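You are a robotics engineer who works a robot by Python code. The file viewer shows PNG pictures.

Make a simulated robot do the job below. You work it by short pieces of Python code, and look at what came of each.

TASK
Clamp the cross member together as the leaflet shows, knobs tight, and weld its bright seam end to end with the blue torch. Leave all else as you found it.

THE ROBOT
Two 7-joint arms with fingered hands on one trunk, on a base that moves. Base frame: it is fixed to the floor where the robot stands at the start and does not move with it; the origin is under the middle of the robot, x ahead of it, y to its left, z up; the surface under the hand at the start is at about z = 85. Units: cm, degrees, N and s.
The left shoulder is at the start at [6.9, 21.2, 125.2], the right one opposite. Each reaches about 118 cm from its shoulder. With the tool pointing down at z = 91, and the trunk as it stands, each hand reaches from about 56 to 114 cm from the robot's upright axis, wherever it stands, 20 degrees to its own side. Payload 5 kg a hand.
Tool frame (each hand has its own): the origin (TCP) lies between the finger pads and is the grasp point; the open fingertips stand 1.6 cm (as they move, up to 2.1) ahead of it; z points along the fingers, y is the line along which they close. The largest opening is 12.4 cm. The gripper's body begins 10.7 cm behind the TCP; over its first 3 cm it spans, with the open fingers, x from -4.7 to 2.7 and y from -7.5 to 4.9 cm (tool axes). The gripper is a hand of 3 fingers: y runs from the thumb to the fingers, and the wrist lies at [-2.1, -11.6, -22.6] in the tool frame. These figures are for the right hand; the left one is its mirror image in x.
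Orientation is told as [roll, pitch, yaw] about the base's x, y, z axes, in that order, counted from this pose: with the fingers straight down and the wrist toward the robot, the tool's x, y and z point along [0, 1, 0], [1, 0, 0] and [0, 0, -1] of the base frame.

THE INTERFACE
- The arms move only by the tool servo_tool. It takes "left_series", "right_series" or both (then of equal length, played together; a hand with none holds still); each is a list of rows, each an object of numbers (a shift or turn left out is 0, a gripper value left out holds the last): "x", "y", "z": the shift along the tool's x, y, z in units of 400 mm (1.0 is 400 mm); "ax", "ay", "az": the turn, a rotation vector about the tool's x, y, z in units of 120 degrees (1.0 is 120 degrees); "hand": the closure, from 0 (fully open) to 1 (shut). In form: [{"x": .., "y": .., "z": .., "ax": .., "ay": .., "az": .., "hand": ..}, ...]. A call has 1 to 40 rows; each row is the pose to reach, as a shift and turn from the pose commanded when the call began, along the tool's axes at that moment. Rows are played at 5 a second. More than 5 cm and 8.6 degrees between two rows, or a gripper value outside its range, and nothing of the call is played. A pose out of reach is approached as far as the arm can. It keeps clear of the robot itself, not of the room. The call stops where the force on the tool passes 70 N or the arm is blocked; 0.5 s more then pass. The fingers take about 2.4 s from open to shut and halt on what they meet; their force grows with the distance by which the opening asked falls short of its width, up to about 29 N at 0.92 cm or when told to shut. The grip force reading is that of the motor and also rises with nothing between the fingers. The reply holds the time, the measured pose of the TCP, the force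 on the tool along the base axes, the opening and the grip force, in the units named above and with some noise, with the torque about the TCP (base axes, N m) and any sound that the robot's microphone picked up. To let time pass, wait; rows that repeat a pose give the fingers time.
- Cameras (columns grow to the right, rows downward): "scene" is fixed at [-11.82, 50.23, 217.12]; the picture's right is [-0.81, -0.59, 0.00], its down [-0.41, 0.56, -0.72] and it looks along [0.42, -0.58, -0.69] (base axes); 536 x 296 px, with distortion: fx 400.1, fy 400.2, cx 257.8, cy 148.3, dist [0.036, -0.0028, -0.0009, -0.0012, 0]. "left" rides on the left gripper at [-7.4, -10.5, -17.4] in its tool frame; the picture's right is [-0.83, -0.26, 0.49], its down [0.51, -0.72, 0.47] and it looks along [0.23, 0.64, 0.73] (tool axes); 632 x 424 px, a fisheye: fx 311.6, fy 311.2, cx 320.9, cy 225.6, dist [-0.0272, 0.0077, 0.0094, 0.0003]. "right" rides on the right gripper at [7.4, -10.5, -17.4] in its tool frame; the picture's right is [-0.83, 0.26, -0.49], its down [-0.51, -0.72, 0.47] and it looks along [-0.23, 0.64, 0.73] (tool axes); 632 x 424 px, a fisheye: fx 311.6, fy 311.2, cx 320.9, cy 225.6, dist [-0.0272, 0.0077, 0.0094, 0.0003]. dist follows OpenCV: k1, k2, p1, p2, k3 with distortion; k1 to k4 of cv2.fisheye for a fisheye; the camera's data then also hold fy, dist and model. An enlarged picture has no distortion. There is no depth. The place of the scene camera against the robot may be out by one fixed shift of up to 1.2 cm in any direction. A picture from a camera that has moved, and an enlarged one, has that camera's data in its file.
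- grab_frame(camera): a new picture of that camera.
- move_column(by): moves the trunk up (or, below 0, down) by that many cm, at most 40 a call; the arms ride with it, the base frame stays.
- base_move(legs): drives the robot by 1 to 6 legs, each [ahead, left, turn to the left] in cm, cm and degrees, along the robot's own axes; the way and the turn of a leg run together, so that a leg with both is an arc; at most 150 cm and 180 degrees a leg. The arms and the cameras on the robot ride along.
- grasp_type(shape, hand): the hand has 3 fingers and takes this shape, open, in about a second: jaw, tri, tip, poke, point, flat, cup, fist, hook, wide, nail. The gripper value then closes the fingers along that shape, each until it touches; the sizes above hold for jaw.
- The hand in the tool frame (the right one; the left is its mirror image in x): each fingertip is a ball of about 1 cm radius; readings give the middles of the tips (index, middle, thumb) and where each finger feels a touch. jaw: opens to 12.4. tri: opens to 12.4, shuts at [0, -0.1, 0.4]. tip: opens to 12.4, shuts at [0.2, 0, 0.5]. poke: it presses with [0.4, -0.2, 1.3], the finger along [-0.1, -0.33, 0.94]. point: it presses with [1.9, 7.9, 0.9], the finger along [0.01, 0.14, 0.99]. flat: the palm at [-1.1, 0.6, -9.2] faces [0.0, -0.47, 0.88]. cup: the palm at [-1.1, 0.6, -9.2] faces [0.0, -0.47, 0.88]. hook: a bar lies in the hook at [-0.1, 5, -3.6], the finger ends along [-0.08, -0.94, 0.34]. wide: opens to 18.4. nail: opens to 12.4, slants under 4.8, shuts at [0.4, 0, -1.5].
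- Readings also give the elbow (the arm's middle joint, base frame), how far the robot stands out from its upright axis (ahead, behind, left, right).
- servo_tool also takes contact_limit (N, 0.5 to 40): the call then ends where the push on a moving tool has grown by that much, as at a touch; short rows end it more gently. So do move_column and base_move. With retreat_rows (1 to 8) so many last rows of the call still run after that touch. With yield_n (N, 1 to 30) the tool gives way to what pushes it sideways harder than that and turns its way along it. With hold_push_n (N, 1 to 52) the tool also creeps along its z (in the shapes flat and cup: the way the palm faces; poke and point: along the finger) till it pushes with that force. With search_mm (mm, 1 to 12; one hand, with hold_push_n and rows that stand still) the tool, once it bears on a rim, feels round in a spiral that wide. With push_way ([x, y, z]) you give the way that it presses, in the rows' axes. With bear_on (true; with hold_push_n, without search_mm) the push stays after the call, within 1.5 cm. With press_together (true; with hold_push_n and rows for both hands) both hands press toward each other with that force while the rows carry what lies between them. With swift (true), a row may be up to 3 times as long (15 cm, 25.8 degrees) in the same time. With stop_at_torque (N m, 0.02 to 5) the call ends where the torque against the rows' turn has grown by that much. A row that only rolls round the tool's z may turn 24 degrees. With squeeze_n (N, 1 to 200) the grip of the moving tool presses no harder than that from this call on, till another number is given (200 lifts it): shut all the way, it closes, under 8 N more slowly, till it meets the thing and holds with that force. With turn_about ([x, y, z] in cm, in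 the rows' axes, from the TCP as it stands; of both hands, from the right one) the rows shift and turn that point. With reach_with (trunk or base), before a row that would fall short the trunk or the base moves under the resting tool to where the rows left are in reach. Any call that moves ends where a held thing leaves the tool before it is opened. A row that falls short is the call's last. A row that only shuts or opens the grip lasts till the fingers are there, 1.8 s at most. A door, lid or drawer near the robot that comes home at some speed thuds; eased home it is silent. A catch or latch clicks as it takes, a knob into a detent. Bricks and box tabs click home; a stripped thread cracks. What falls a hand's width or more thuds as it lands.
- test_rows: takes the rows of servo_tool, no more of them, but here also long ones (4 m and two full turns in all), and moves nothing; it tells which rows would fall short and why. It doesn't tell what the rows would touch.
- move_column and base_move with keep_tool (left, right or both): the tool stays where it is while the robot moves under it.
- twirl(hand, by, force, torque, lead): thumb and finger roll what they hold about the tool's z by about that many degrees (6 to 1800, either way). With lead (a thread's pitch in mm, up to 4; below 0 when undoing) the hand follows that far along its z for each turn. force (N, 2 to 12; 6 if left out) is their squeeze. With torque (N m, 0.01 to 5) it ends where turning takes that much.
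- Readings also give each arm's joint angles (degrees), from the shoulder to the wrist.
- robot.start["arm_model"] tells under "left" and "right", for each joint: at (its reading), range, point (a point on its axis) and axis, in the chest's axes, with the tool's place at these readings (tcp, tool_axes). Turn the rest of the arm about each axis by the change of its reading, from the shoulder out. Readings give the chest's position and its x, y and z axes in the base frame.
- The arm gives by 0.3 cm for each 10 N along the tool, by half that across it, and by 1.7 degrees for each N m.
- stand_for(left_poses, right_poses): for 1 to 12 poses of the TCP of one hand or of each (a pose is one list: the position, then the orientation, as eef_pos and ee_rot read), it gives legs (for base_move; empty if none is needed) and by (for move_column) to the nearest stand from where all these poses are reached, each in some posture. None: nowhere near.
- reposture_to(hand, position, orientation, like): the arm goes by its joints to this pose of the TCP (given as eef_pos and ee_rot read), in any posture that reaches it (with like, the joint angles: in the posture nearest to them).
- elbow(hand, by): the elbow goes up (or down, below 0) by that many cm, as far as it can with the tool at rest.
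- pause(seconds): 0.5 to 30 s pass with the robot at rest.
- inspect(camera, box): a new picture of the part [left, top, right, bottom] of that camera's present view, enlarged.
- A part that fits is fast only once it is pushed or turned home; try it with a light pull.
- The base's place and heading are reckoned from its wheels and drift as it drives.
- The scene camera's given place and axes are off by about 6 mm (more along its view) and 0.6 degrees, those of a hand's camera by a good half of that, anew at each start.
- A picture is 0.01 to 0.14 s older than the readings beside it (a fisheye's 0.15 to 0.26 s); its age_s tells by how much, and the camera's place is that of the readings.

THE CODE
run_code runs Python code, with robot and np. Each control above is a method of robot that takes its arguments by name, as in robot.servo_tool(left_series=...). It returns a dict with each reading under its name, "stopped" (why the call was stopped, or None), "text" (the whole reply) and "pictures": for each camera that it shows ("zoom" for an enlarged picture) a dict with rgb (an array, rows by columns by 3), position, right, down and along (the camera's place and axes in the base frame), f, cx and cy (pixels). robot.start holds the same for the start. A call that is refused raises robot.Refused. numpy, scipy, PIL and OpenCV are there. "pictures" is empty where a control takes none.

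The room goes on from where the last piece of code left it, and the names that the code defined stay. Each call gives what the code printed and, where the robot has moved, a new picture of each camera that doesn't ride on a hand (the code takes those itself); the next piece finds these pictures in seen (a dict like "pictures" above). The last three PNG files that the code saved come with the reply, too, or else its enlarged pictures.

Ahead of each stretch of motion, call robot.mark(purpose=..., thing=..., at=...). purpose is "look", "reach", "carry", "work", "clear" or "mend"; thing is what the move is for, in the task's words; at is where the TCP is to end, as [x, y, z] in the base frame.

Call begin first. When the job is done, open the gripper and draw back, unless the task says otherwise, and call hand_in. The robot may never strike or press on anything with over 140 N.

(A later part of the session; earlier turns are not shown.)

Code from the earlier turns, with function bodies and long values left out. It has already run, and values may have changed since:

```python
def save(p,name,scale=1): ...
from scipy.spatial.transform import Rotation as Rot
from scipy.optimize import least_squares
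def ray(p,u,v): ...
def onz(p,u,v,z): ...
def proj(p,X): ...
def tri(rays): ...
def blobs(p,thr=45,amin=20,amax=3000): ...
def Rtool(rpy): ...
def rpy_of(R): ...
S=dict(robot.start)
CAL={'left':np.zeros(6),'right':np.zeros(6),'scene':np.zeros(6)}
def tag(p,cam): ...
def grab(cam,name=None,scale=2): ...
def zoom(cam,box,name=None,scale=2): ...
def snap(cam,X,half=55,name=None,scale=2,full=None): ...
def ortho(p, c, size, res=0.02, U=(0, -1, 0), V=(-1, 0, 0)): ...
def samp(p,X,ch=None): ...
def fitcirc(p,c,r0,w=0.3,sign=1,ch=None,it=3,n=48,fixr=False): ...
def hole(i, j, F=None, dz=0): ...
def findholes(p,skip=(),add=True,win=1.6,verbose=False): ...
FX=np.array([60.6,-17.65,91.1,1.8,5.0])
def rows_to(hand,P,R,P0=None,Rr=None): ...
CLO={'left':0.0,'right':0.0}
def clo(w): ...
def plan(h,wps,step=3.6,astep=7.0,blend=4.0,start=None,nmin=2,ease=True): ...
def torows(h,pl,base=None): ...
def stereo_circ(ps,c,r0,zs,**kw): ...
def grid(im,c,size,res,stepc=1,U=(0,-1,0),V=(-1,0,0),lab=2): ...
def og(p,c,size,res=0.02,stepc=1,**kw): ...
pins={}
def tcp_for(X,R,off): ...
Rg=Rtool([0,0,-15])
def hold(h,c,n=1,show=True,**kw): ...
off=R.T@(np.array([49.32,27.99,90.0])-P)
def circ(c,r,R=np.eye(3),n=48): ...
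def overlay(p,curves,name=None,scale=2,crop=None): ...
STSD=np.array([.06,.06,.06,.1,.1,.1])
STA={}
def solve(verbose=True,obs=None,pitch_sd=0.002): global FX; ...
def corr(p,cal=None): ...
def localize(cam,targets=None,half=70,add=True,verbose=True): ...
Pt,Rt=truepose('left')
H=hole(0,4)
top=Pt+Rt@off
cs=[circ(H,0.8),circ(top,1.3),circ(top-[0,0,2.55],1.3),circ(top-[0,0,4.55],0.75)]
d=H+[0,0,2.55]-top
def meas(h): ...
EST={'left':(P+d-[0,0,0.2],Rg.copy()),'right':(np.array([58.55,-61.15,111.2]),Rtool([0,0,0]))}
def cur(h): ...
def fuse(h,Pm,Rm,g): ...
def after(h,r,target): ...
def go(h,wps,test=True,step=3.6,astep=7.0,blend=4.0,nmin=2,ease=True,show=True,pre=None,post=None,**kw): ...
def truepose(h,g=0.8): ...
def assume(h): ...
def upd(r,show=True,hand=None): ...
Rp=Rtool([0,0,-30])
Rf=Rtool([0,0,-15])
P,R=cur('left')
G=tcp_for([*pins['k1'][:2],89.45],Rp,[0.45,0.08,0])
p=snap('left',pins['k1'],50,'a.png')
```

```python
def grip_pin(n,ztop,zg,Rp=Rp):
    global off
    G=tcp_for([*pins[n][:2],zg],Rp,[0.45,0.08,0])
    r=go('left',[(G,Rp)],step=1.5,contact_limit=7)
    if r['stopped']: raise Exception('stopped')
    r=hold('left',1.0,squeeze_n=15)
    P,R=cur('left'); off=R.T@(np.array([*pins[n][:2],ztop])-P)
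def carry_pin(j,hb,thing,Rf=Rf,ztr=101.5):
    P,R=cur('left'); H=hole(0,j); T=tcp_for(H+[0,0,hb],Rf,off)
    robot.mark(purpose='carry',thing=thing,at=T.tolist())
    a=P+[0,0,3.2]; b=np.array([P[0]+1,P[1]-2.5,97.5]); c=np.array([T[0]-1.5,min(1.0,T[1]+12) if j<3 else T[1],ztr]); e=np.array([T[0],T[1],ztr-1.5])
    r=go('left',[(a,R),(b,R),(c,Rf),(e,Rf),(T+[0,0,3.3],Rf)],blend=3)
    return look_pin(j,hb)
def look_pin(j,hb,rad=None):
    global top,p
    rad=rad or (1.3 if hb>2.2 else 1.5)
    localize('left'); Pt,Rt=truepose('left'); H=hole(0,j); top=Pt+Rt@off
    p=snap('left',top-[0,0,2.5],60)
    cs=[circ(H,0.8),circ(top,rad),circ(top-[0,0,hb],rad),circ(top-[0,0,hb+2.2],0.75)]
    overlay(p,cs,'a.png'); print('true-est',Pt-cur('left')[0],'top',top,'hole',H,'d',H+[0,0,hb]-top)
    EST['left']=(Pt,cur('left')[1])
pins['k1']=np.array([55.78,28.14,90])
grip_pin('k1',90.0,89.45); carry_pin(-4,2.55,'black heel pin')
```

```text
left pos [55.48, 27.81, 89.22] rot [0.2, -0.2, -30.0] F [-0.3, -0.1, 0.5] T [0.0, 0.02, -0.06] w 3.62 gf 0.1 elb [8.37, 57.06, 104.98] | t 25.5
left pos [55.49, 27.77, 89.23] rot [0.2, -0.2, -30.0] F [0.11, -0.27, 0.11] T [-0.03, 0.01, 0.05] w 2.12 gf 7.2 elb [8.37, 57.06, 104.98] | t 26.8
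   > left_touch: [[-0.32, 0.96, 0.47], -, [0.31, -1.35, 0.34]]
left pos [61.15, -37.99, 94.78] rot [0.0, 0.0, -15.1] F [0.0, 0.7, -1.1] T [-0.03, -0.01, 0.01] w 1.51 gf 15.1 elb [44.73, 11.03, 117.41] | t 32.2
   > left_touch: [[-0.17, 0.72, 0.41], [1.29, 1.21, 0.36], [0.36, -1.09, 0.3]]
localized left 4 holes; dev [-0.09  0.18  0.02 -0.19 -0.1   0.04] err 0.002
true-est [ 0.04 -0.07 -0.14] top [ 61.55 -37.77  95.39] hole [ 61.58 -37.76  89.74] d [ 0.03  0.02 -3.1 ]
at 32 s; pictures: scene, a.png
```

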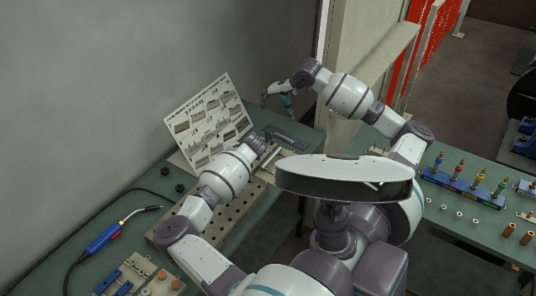

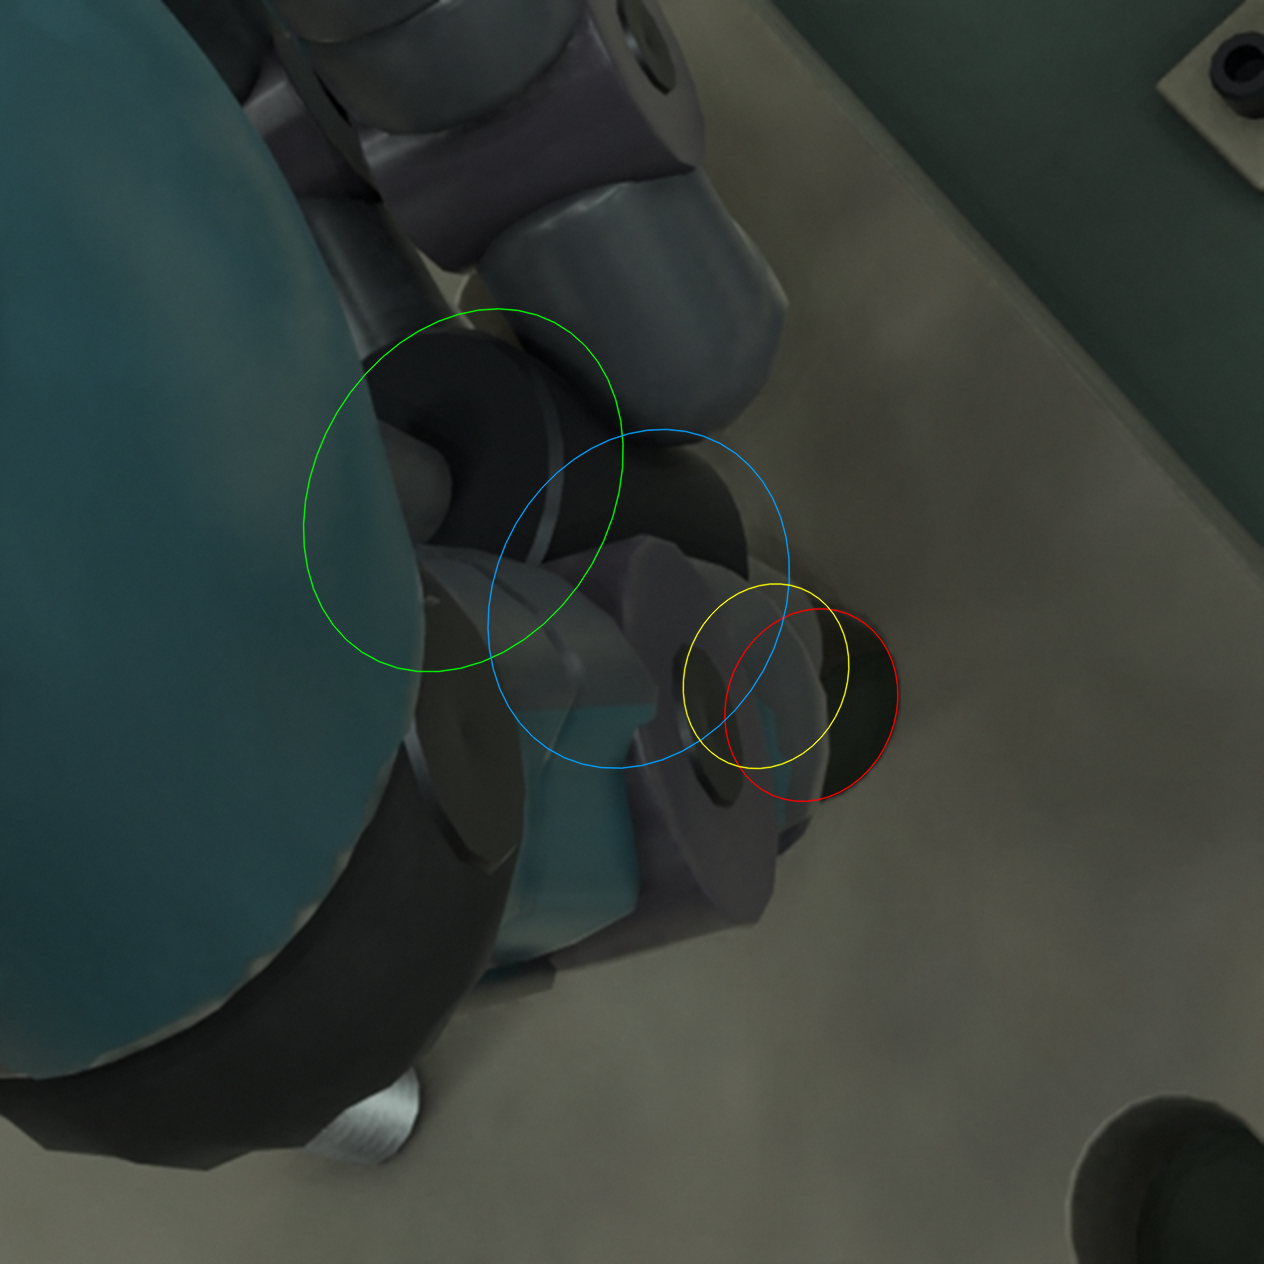

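```python
localize('right')
q=snap('right',top-[0,0,2.8],25)
H=hole(0,-4); hb=2.55; rad=1.3
cs=[circ(H,0.8),circ(top,rad),circ(top-[0,0,hb],rad),circ(top-[0,0,hb+2.2],0.75)]
overlay(q,cs,'b.png')
```

```text
localized right 5 holes; dev [-0.05  0.04  0.   -0.12 -0.13  0.02] err 0.002
at 32 s; pictures: b.png
```

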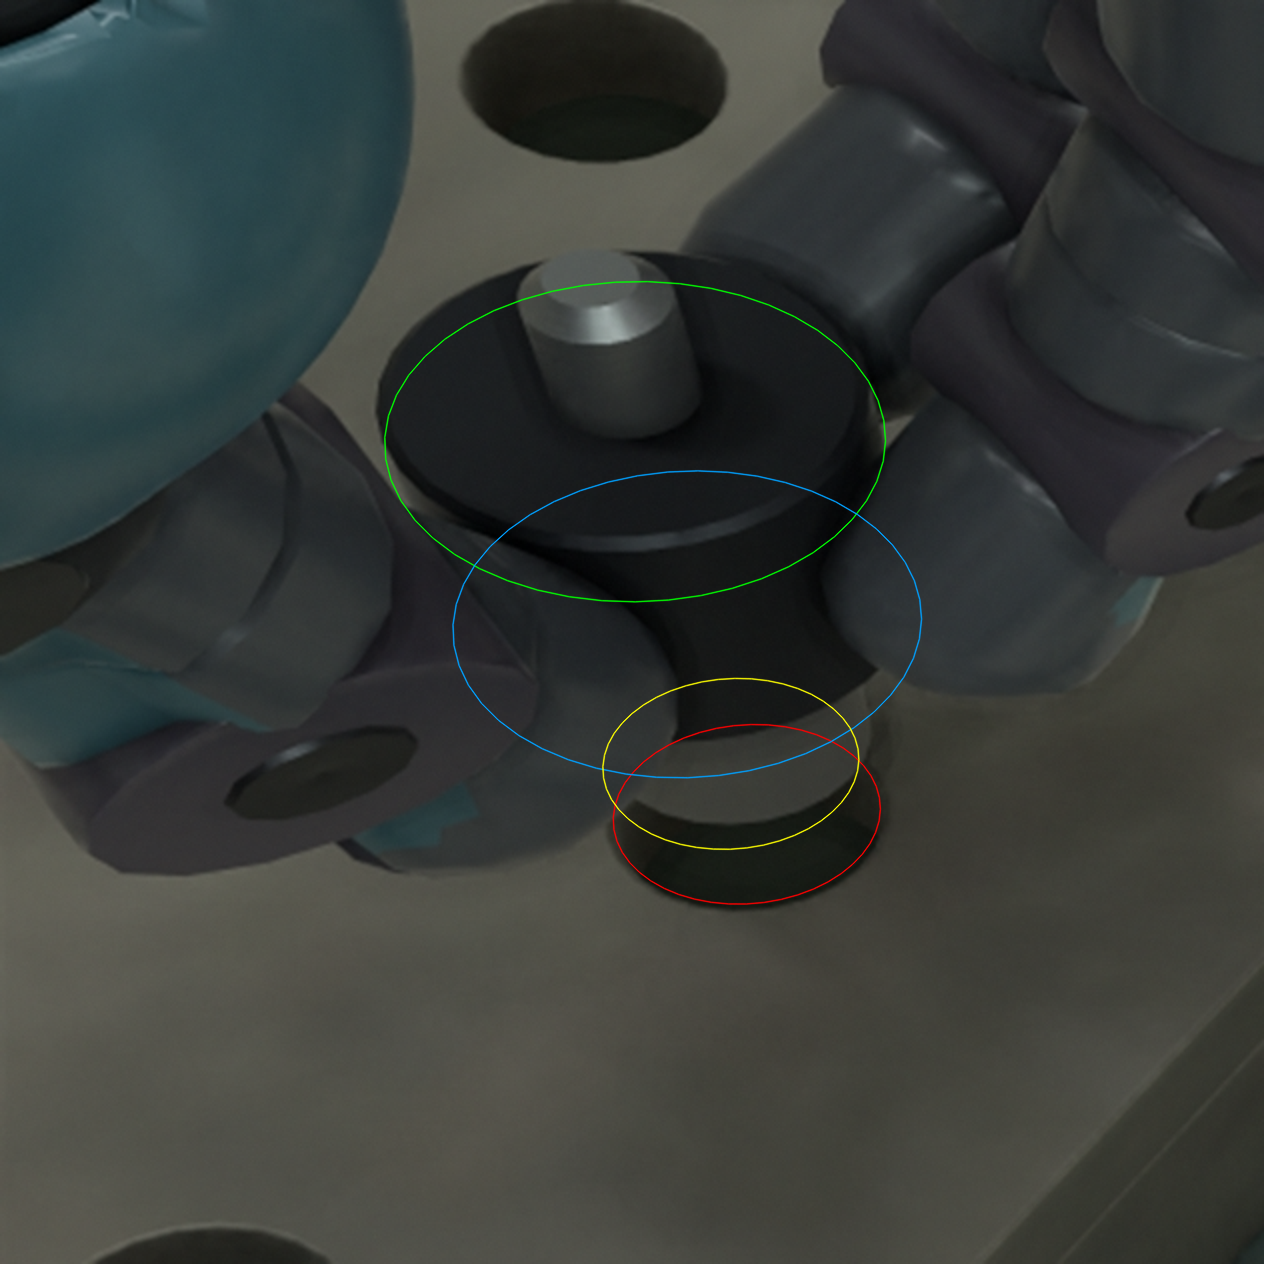

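```python
def polydist(uv,pts):
    a=uv[:-1][None]; b=uv[1:][None]; x=np.array(pts,float)[:,None]; ab=b-a
    t=np.clip(((x-a)*ab).sum(2)/((ab*ab).sum(2)+1e-12),0,1); e=x-a-t[...,None]*ab; d=np.linalg.norm(e,axis=2); k=d.argmin(1); i=np.arange(len(k))
    return d[i,k]*np.sign(ab[0,k,0]*e[i,k,1]-ab[0,k,1]*e[i,k,0])
def fitmodel(model,x0,sd,obs,scale=2,sig=0.02):
    obs=[(corr(p),n,(np.array(pts,float)+0.5)/(scale if p['cam']!='scene' else 2.5)-0.5) for p,n,pts in obs]; x0=np.array(x0,float)
    def res(x):
        m=model(x); r=[]
        for p,n,pts in obs:
            c=np.atleast_2d(m[n]); uv=proj(p,c); k=np.linalg.norm(c.mean(0)-p['position'])/p['f']
            r.append(((uv-pts).ravel() if len(c)==1 else polydist(uv,pts))*k)
        res.r=r
        return np.r_[np.concatenate(r)/sig,(x-x0)/np.array(sd)]
    s=least_squares(res,x0,x_scale=np.array(sd)); res(s.x)
    print('fit',s.x,'+-',np.sqrt(np.diag(np.linalg.inv(s.jac.T@s.jac))),'res',[round(float(np.abs(r).max()),2) for r in res.r])
    return s.x
def pinmodel(hb,rad):
    def m(x):
        R=Rot.from_rotvec(np.radians([x[3],x[4],0])).as_matrix(); t=x[:3]; z=R[:,2]
        return dict(top=circ(t-0.05*z,rad,R),bot=circ(t-hb*z,rad,R),sh=circ(t-(hb+x[5])*z,0.75,R),tip=t-(hb+x[5])*z)
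    return m
pm=pinmodel(2.55,1.3)
x=fitmodel(pm,[*top,0,0,2.2],[.5,.5,.2,8,8,.15],[(p,'top',[(563,490),(556,530),(545,565),(365,358),(440,331),(500,340)]),(p,'bot',[(700,460),(735,510),(748,570)]),(p,'sh',[(790,575),(815,615),(822,660)]),
 (q,'top',[(378,410),(450,292),(520,262),(750,262),(830,305),(872,385),(620,551),(520,540),(750,527)]),(q,'bot',[(690,739),(780,724),(870,675)]),(q,'sh',[(640,802),(725,824),(830,795),(868,745)])])
print(pm(x)['tip'],H)
```

```text
fit [ 61.92 -37.35  95.15  -3.41   1.37   2.15] +- [0.01 0.01 0.03 0.2  0.2  0.03] res [0.03, 0.03, 0.09, 0.03, 0.01, 0.06]
[ 61.81 -37.63  90.46] [ 61.58 -37.76  89.74]
at 32 s; pictures: none, as the robot has not moved
```

```python
def insert_pin(j,hb,x,sh=2.15,lim=9):
    P,R=cur('left'); H=hole(0,j); D=Rot.from_rotvec(np.radians([x[3],x[4],0])).as_matrix()
    R2=D.T@R; Pf=H+[0,0,hb]+D.T@(P-np.array(x[:3]))
    r=go('left',[(Pf+[0,0,min(sh+0.35,P[2]-Pf[2])],R2),(Pf-[0,0,0.25],R2)],step=0.8,astep=2.5,blend=0.2,contact_limit=lim)
    print('short by',meas('left')[0]-Pf)
    return r
r=insert_pin(-4,2.55,x)
q=snap('right',H+[0,0,1.5],25); overlay(q,[circ(H,1.3),circ(H+[0,0,2.5],1.3)],'b.png')
```

```text
left pos [60.97, -38.36, 91.82] rot [3.6, 0.0, -15.1] F [2.1, 0.2, 1.6] T [-0.02, -0.01, -0.03] w 1.45 gf 14.6 elb [43.83, 9.04, 116.24] | t 34.2
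   > left_touch: [[-0.22, 0.81, 0.46], [1.39, 1.29, 0.45], [0.32, -1.09, 0.32]]
short by [-0.05  0.2  -0.04]
at 34 s; pictures: scene, b.png
```

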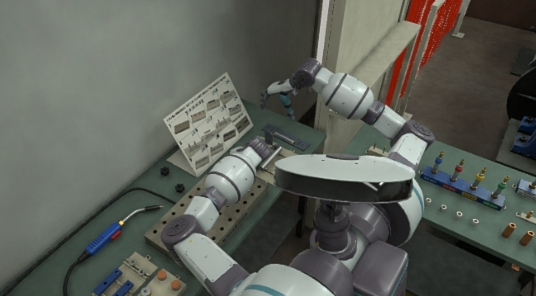

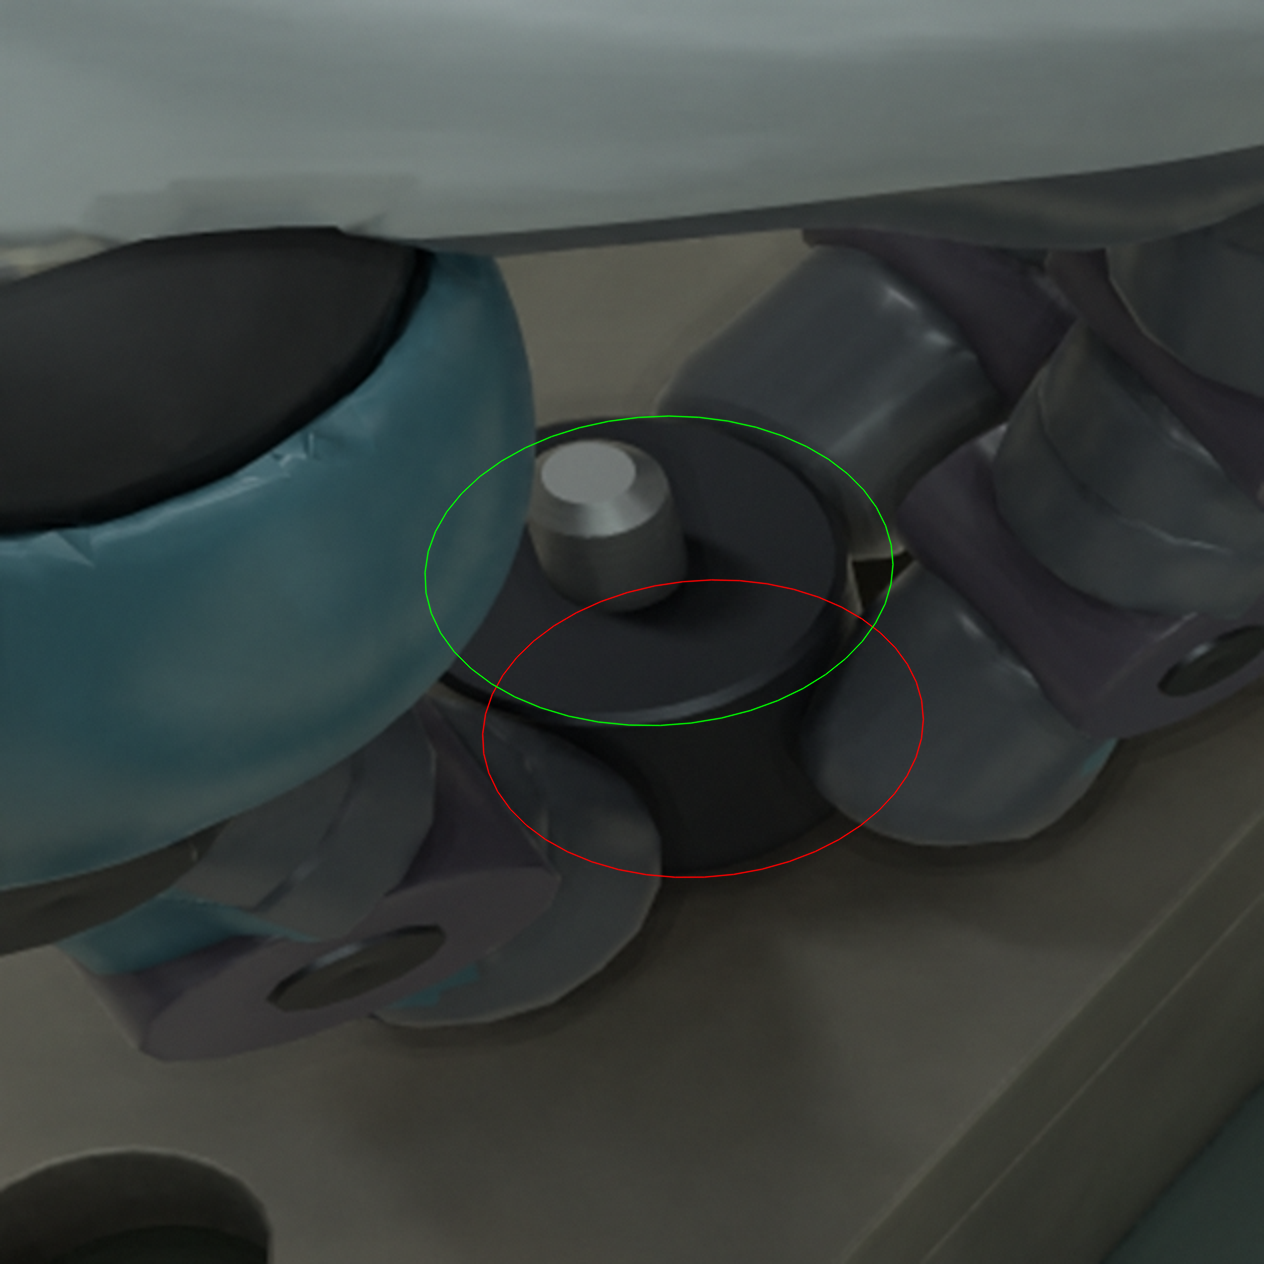

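```python
def fetch_pin(n,thing,w=4.0,zg=89.25,ztop=89.45,Rp=Rp,wrel=3.4,ztr=100.0):
    global off
    P,R=cur('left'); G=tcp_for([*pins[n][:2],zg],Rp,[0.45,0.08,0])
    robot.mark(purpose='reach',thing=thing,at=G.tolist())
    wps=[(np.array([P[0],P[1],ztr-1.5]),R),(np.array([P[0]-2,P[1]+5,ztr]),Rf),(np.array([G[0]+1,G[1]-6,ztr-0.5]),Rp,clo(w)),(G+[0,0,7],Rp),(G+[0,0,2.8],Rp)]
    r=go('left',wps,pre=[clo(wrel)],blend=3)
    assume('left'); p=snap('left',[*pins[n][:2],ztop],50,'b.png',scale=1)
    f=fitcirc(p,[*pins[n][:2],ztop],1.52 if n in 'yr' else 1.44,0.2,sign=0); print('seen',f,'was',pins[n])
    if f[2]<0.05 and np.linalg.norm(f[0][:2]-pins[n][:2])<0.3: pins[n]=(pins[n]+f[0])/2
    G=tcp_for([*pins[n][:2],zg],Rp,[0.45,0.08,0])
    r=go('left',[(G,Rp)],step=1.5,contact_limit=7)
    if r['stopped']: raise Exception('stopped')
    r=hold('left',1.0,n=2,squeeze_n=15)
    P,R=cur('left'); off=R.T@(np.array([*pins[n][:2],ztop])-P); print('off',off)
fetch_pin('y','yellow locator')
carry_pin(-2,2.0,'yellow locator')
```

```text
left pos [55.61, 20.32, 92.25] rot [-0.1, 0.1, -30.1] F [0.3, -0.3, -0.3] T [0.01, -0.02, -0.01] w 4.04 gf 0.1 elb [22.6, 63.4, 126.3] | t 40.3
seen (array([55.87, 20.58, 89.45]), np.float64(1.5254807409699298), np.float64(0.017526286718385853)) was [56.   20.65 89.3 ]
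left pos [55.72, 20.15, 89.32] rot [-0.2, 0.1, -30.1] F [0.1, 0.3, -0.2] T [-0.01, 0.03, -0.01] w 4.04 gf 0.0 elb [22.96, 62.56, 125.09] | t 41.8
left pos [55.69, 20.15, 89.33] rot [-0.2, 0.1, -30.1] F [0.24, -0.3, 0.16] T [-0.03, -0.01, 0.02] w 2.46 gf 8.4 elb [22.96, 62.56, 125.09] | t 43.3
   > left_touch: [[-0.27, 1.16, 0.54], [1.27, 1.44, 0.6], [0.37, -1.62, 0.29]]
off [ 0.47  0.04 -0.18]
left pos [61.03, -28.19, 94.85] rot [0.1, 0.0, -14.8] F [-0.3, -0.1, -1.5] T [0.01, 0.05, -0.02] w 2.14 gf 15.0 elb [46.38, 20.98, 118.81] | t 47.6
   > left_touch: [[-0.22, 1.07, 0.4], [1.46, 1.53, 0.47], [0.25, -1.51, 0.25]]
localized left 11 holes; dev [ 0.03  0.12 -0.13 -0.06  0.08  0.07] err 0.003
true-est [0.06 0.01 0.14] top [ 61.34 -27.75  95.18] hole [ 61.32 -27.76  89.74] d [-0.02 -0.01 -3.44]
at 48 s; pictures: scene, b.png, a.png
```

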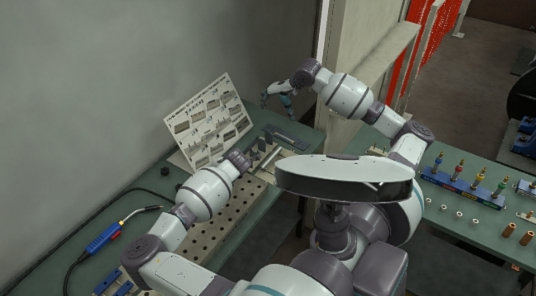

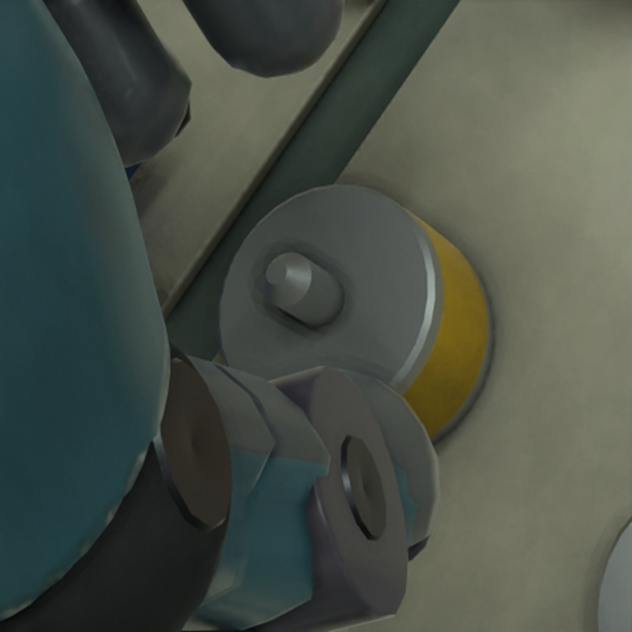

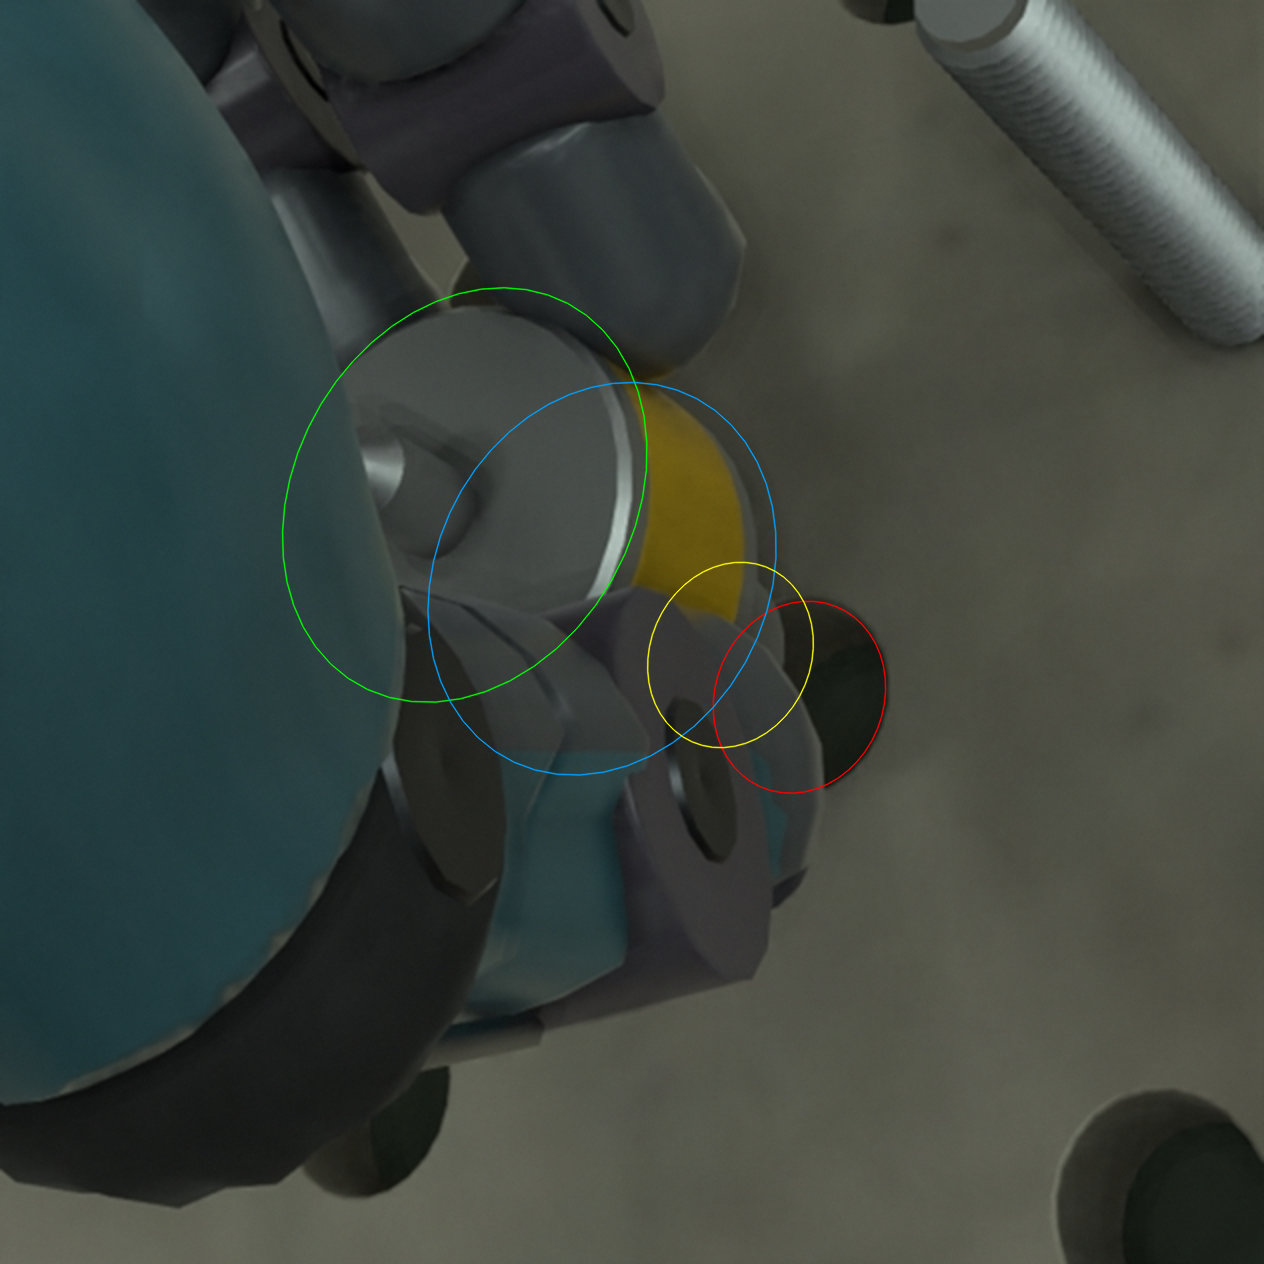

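```python
pm=pinmodel(2.0,1.52)
x=fitmodel(pm,[*top,0,0,2.15],[.5,.5,.06,4,4,.04],[(p,'top',[(345,366),(400,324),(460,307),(530,317),(590,352),(625,420),(633,485),(622,555),(603,597)]),(p,'bot',[(700,415),(740,475),(756,540)]),(p,'sh',[(770,597),(782,630),(782,660)])])
print(pm(x)['tip'],hole(0,-2))
r=insert_pin(-2,2.0,x)
```

```text
fit [ 61.32 -27.55  95.18  -0.46  -2.4    2.12] +- [0.04 0.01 0.06 0.31 0.5  0.03] res [0.03, 0.05, 0.02]
[ 61.5  -27.58  91.06] [ 61.32 -27.76  89.74]
left pos [61.02, -28.5, 91.66] rot [-0.1, 2.2, -14.7] F [-1.4, -1.6, 0.6] T [-0.01, -0.04, 0.03] w 2.37 gf 14.8 elb [45.73, 20.34, 116.88] | t 50.1
   > left_touch: [[-0.41, 0.88, 0.38], [1.43, 1.4, 0.37], [0.23, -1.64, 0.27]]
   > stopped in row 7 (left hand): the force on the tool changed by as much as was asked; the commanded pose now lies on the row's line, as far along as the tool got
short by [-0.15 -0.1   0.09]
at 50 s; pictures: scene
```

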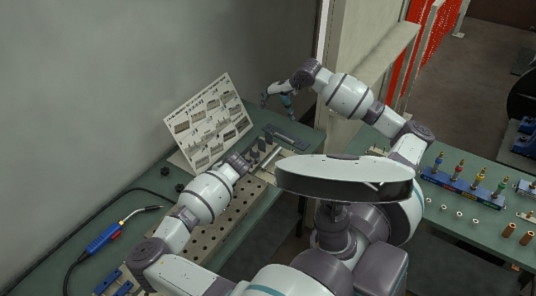

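```python
fetch_pin('o1','orange rest pin',wrel=3.8,ztr=99)
carry_pin(-1,2.0,'orange rest pin')
```

```text
left pos [56.22, 12.93, 92.05] rot [0.2, 0.1, -30.4] F [-0.4, 0.2, 0.0] T [0.03, -0.04, 0.02] w 4.08 gf 0.1 elb [27.82, 59.46, 123.58] | t 55.0
seen (array([56.32, 13.1 , 89.45]), np.float64(1.5031535162503524), np.float64(0.04071471952513328)) was [56.18 13.13 89.3 ]
left pos [56.01, 12.87, 89.28] rot [0.1, 0.2, -30.4] F [-0.9, -0.3, -0.3] T [0.0, 0.0, -0.01] w 4.08 gf 0.0 elb [28.17, 59.05, 122.44] | t 56.5
left pos [55.97, 12.85, 89.28] rot [0.1, 0.2, -30.4] F [0.12, -0.11, 0.21] T [0.01, -0.02, -0.01] w 2.21 gf 15.0 elb [28.17, 59.05, 122.44] | t 58.0
   > left_touch: [[-0.55, 1.04, 0.45], [1.18, 1.07, 0.36], [0.01, -1.71, 0.31]]
off [ 0.41  0.08 -0.19]
left pos [61.13, -23.07, 94.73] rot [-0.2, 0.1, -15.0] F [0.0, 0.1, -1.4] T [0.03, -0.03, -0.01] w 2.02 gf 15.3 elb [46.45, 26.05, 118.64] | t 61.6
   > left_touch: [[-0.56, 1.18, 0.44], [1.17, 1.07, 0.52], [0.17, -1.71, 0.39]]
localized left 15 holes; dev [-0.01  0.09 -0.09 -0.1  -0.05  0.02] err 0.002
true-est [ 0.2  -0.01  0.01] top [ 61.43 -22.75  95.02] hole [ 61.19 -22.76  89.74] d [-0.23 -0.01 -3.28]
at 62 s; pictures: scene, b.png, a.png
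```

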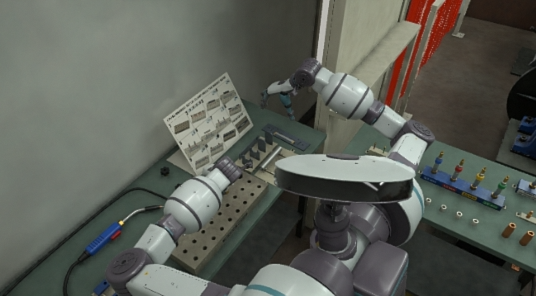

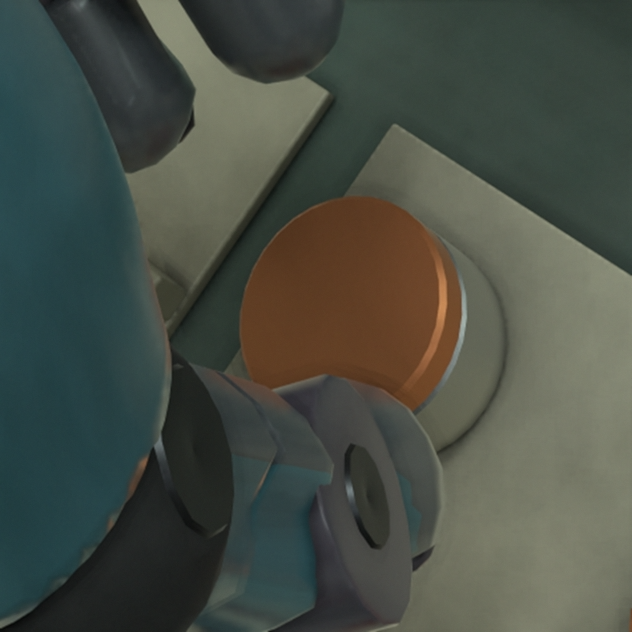

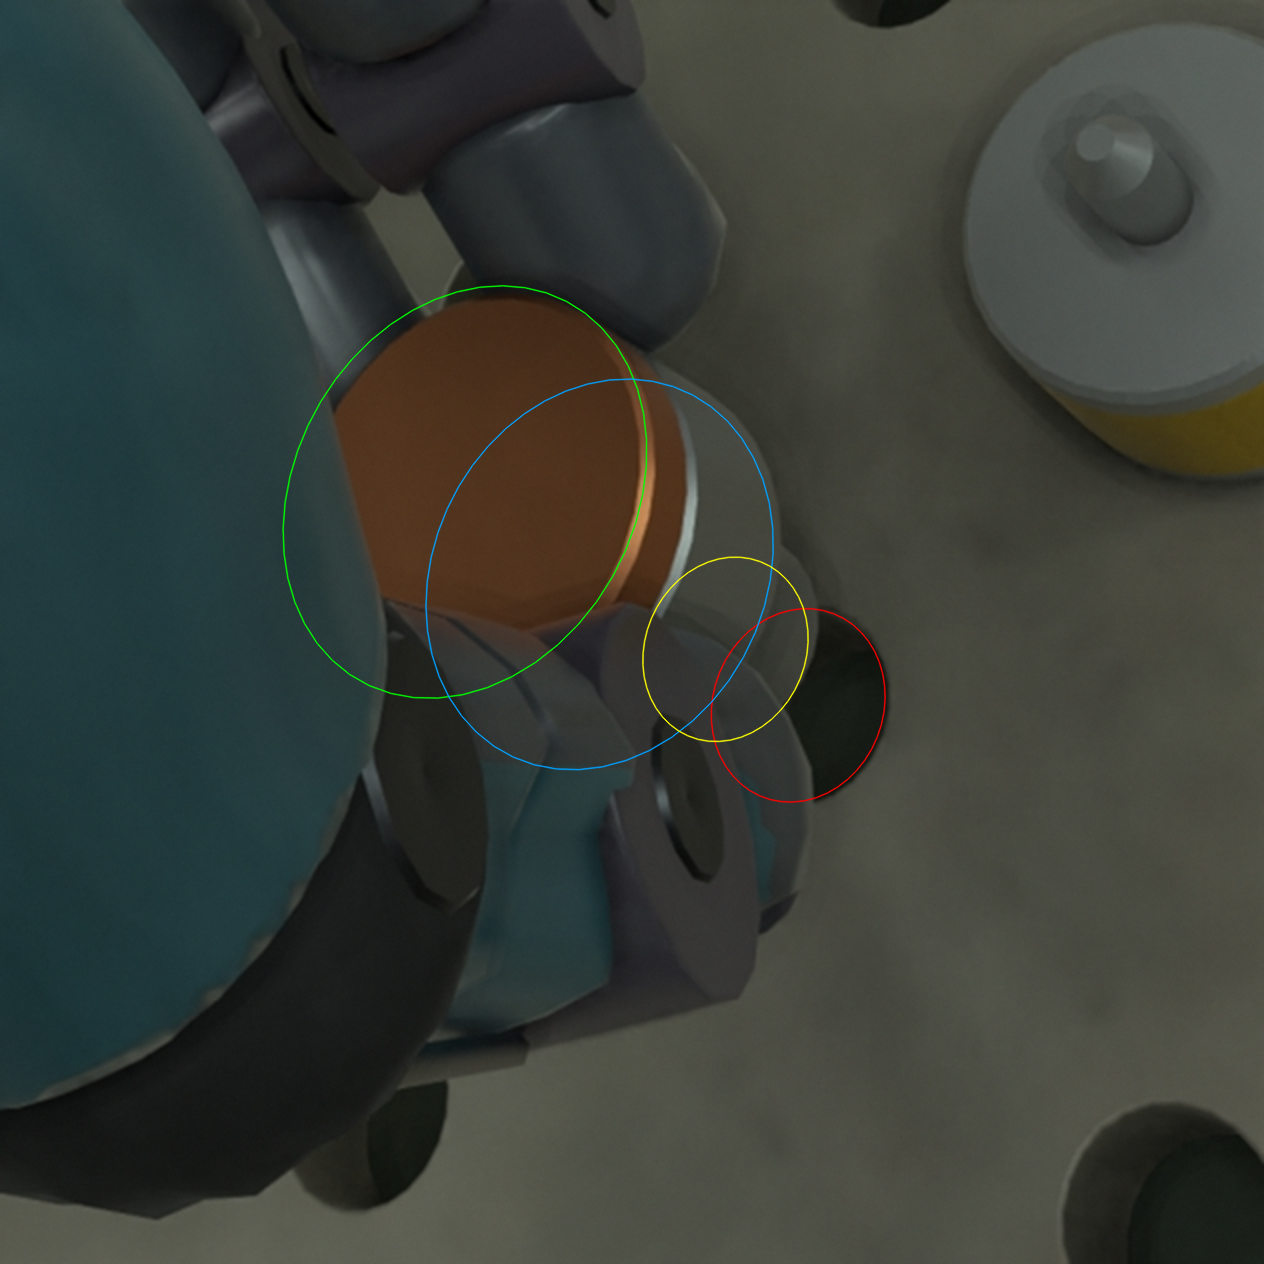

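```python
def pinmodel(hb,rad,radb=None):
    def m(x):
        R=Rot.from_rotvec(np.radians([x[3],x[4],0])).as_matrix(); t=x[:3]; z=R[:,2]
        return dict(top=circ(t-0.05*z,rad,R),bot=circ(t-hb*z,radb or rad,R),sh=circ(t-(hb+x[5])*z,0.75,R),tip=t-(hb+x[5])*z)
    return m
pm=pinmodel(2.0,1.44,1.52)
x=fitmodel(pm,[*top,0,0,2.15],[.5,.5,.06,3,3,.04],[(p,'top',[(334,410),(380,348),(440,310),(510,297),(575,310),(645,410),(655,475),(642,545),(618,595)]),(p,'bot',[(735,412),(768,470),(780,530),(772,600)]),(p,'sh',[(800,566),(817,620),(810,665)])])
print(pm(x)['tip'],hole(0,-1))
r=insert_pin(-1,2.0,x)
Pf=hole(0,-1)[2]+2.0+off[2]
if meas('left')[0][2]-Pf<0.3:
    fetch_pin('o2','orange rest pin',wrel=3.8,ztr=99)
    carry_pin(1,2.0,'orange rest pin')
```

```text
fit [ 61.33 -22.79  95.03  -1.25  -2.45   2.23] +- [0.04 0.01 0.05 0.29 0.4  0.03] res [0.03, 0.04, 0.03]
[ 61.51 -22.89  90.8 ] [ 61.19 -22.76  89.74]
left pos [61.12, -23.05, 91.69] rot [0.5, 2.4, -14.9] F [2.4, -2.2, 6.3] T [-0.07, -0.15, -0.03] w 2.1 gf 14.9 elb [45.62, 25.3, 116.88] | t 63.5
   > left_touch: [[-0.78, 1.26, 0.82], [1.2, 1.02, 0.46], [0.13, -1.77, 0.34]]
short by [0.03 0.04 0.15]
left pos [49.52, 12.69, 92.19] rot [-0.2, 0.1, -29.8] F [-0.4, -0.1, 0.7] T [-0.02, -0.05, 0.03] w 3.7 gf 0.0 elb [25.27, 61.11, 123.37] | t 69.3
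seen (array([49.47, 12.98, 89.45]), np.float64(1.4267786976830559), np.float64(0.03770910675290995)) was [49.71 12.98 89.3 ]
left pos [49.19, 12.61, 89.24] rot [-0.2, 0.1, -29.8] F [-0.2, -0.1, -0.6] T [-0.02, -0.01, -0.02] w 3.7 gf 0.2 elb [25.53, 60.7, 122.46] | t 70.8
left pos [49.17, 12.58, 89.25] rot [-0.2, 0.0, -29.8] F [0.09, -0.4, 0.01] T [0.04, -0.01, 0.02] w 2.05 gf 10.4 elb [25.53, 60.7, 122.46] | t 72.3
   > left_touch: [[-0.34, 1.21, 0.37], [1.31, 1.45, 0.41], [0.27, -1.2, 0.42]]
off [ 0.47  0.1  -0.2 ]
left pos [60.61, -13.18, 94.73] rot [0.1, 0.0, -15.2] F [0.7, 0.1, -1.5] T [-0.02, 0.02, -0.04] w 1.85 gf 14.7 elb [44.04, 35.66, 118.78] | t 75.6
   > left_touch: [[-0.46, 1.19, 0.4], [1.24, 1.61, 0.51], [0.27, -1.26, 0.48]]
localized left 24 holes; dev [-0.    0.01 -0.03 -0.01  0.07  0.01] err 0.002
true-est [-0.05  0.02 -0.04] top [ 60.86 -12.74  94.97] hole [ 60.93 -12.76  89.74] d [ 0.08 -0.02 -3.23]
at 76 s; pictures: scene, b.png, a.png
```

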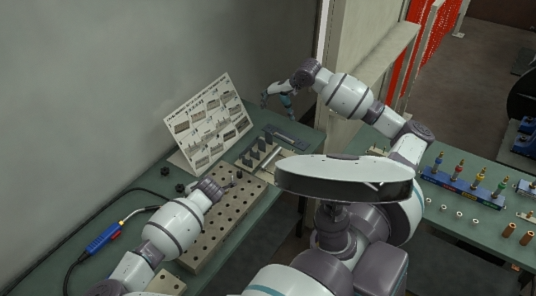

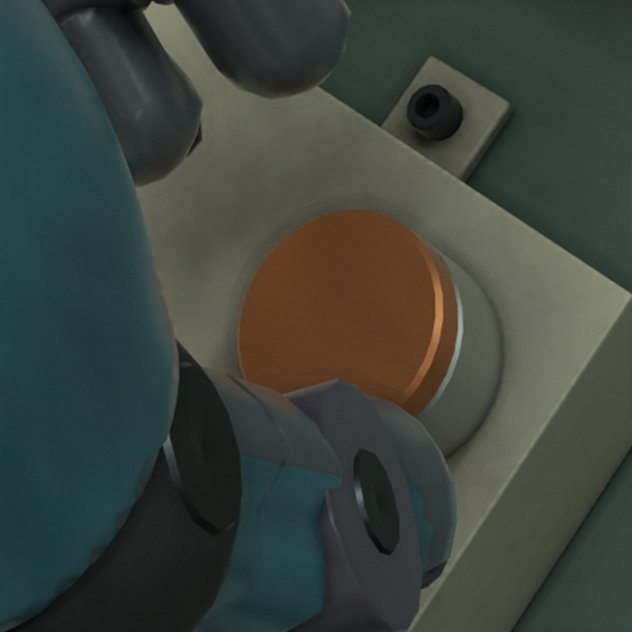

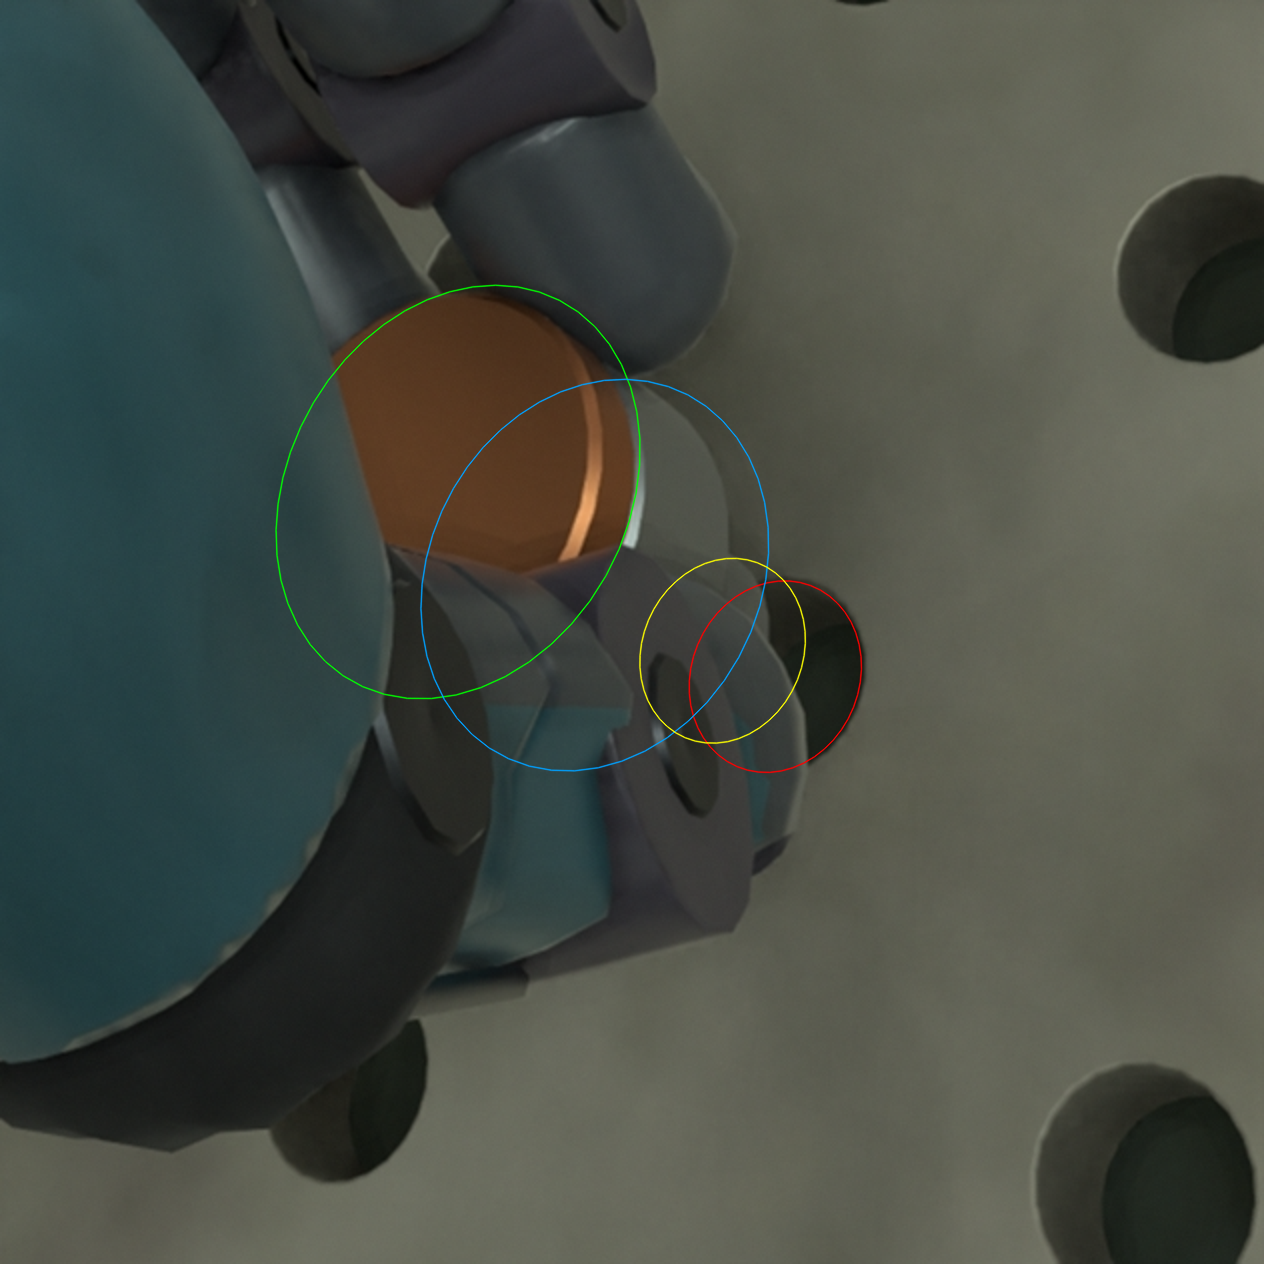

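```python
pm=pinmodel(2.0,1.44,1.52)
x=fitmodel(pm,[*top,0,0,2.2],[.5,.5,.06,0.5,0.5,.02],[(p,'top',[(332,357),(390,312),(455,294),(520,305),(590,380),(602,450),(594,515),(578,558)]),(p,'bot',[(690,420),(718,470),(728,530)]),(p,'sh',[(755,575),(768,610),(769,640)])])
print(pm(x)['tip'],hole(0,1))
r=insert_pin(1,2.0,x)
Pf=hole(0,1)[2]+2.0+off[2]
if meas('left')[0][2]-Pf<0.3:
    fetch_pin('r','red locator',wrel=3.7,w=4.1,ztr=99)
    carry_pin(2,2.0,'red locator')
```

```text
fit [ 61.08 -12.54  94.93   0.09  -0.76   2.21] +- [0.04 0.01 0.06 0.23 0.35 0.02] res [0.02, 0.05, 0.03]
[ 61.14 -12.53  90.72] [ 60.93 -12.76  89.74]
left pos [60.44, -13.42, 91.8] rot [-0.1, 0.6, -15.3] F [-2.0, 0.6, 4.1] T [0.03, -0.05, -0.02] w 1.85 gf 15.6 elb [43.6, 35.14, 117.46] | t 77.6
   > left_touch: [[-0.45, 1.13, 0.42], [1.35, 1.51, 0.5], [0.21, -1.17, 0.36]]
short by [-0.04 -0.03  0.22]
left pos [49.16, 20.31, 92.18] rot [0.0, -0.1, -30.1] F [1.3, 0.1, -0.2] T [0.02, -0.04, 0.0] w 3.8 gf 0.2 elb [19.38, 64.77, 126.91] | t 83.1
seen (array([49.25, 20.43, 89.45]), np.float64(1.5647449448645623), np.float64(0.009264939254338023)) was [49.5  20.48 89.3 ]
left pos [49.1, 20.13, 89.28] rot [0.0, -0.1, -30.1] F [-0.4, 0.0, 0.4] T [-0.02, 0.01, 0.0] w 3.85 gf 0.0 elb [19.67, 64.5, 125.64] | t 84.8
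   > left_touch: [[-1.35, 3.24, 1.67], -, -]
left pos [49.08, 20.11, 89.26] rot [0.0, -0.2, -30.1] F [0.07, -0.69, 0.62] T [-0.01, -0.06, 0.01] w 2.13 gf 14.6 elb [19.67, 64.5, 125.64] | t 86.1
   > left_touch: [[-0.43, 1.21, 0.52], [1.21, 1.5, 0.46], [0.29, -1.45, 0.33]]
off [ 0.44  0.08 -0.19]
left pos [60.71, -8.25, 94.78] rot [0.0, 0.2, -15.0] F [-0.9, 0.0, -1.9] T [-0.04, -0.01, 0.0] w 2.08 gf 14.9 elb [42.57, 40.31, 119.61] | t 89.5
   > left_touch: [[-0.42, 1.09, 0.56], [1.28, 1.55, 0.6], [0.15, -1.34, 0.27]]
localized left 26 holes; dev [-0.07  0.17 -0.01 -0.04  0.03  0.08] err 0.002
true-est [ 0.24 -0.18 -0.03] top [61.07 -7.97 94.99] hole [60.8  -7.76 89.74] d [-0.27  0.2  -3.25]
at 90 s; pictures: scene, b.png, a.png
```

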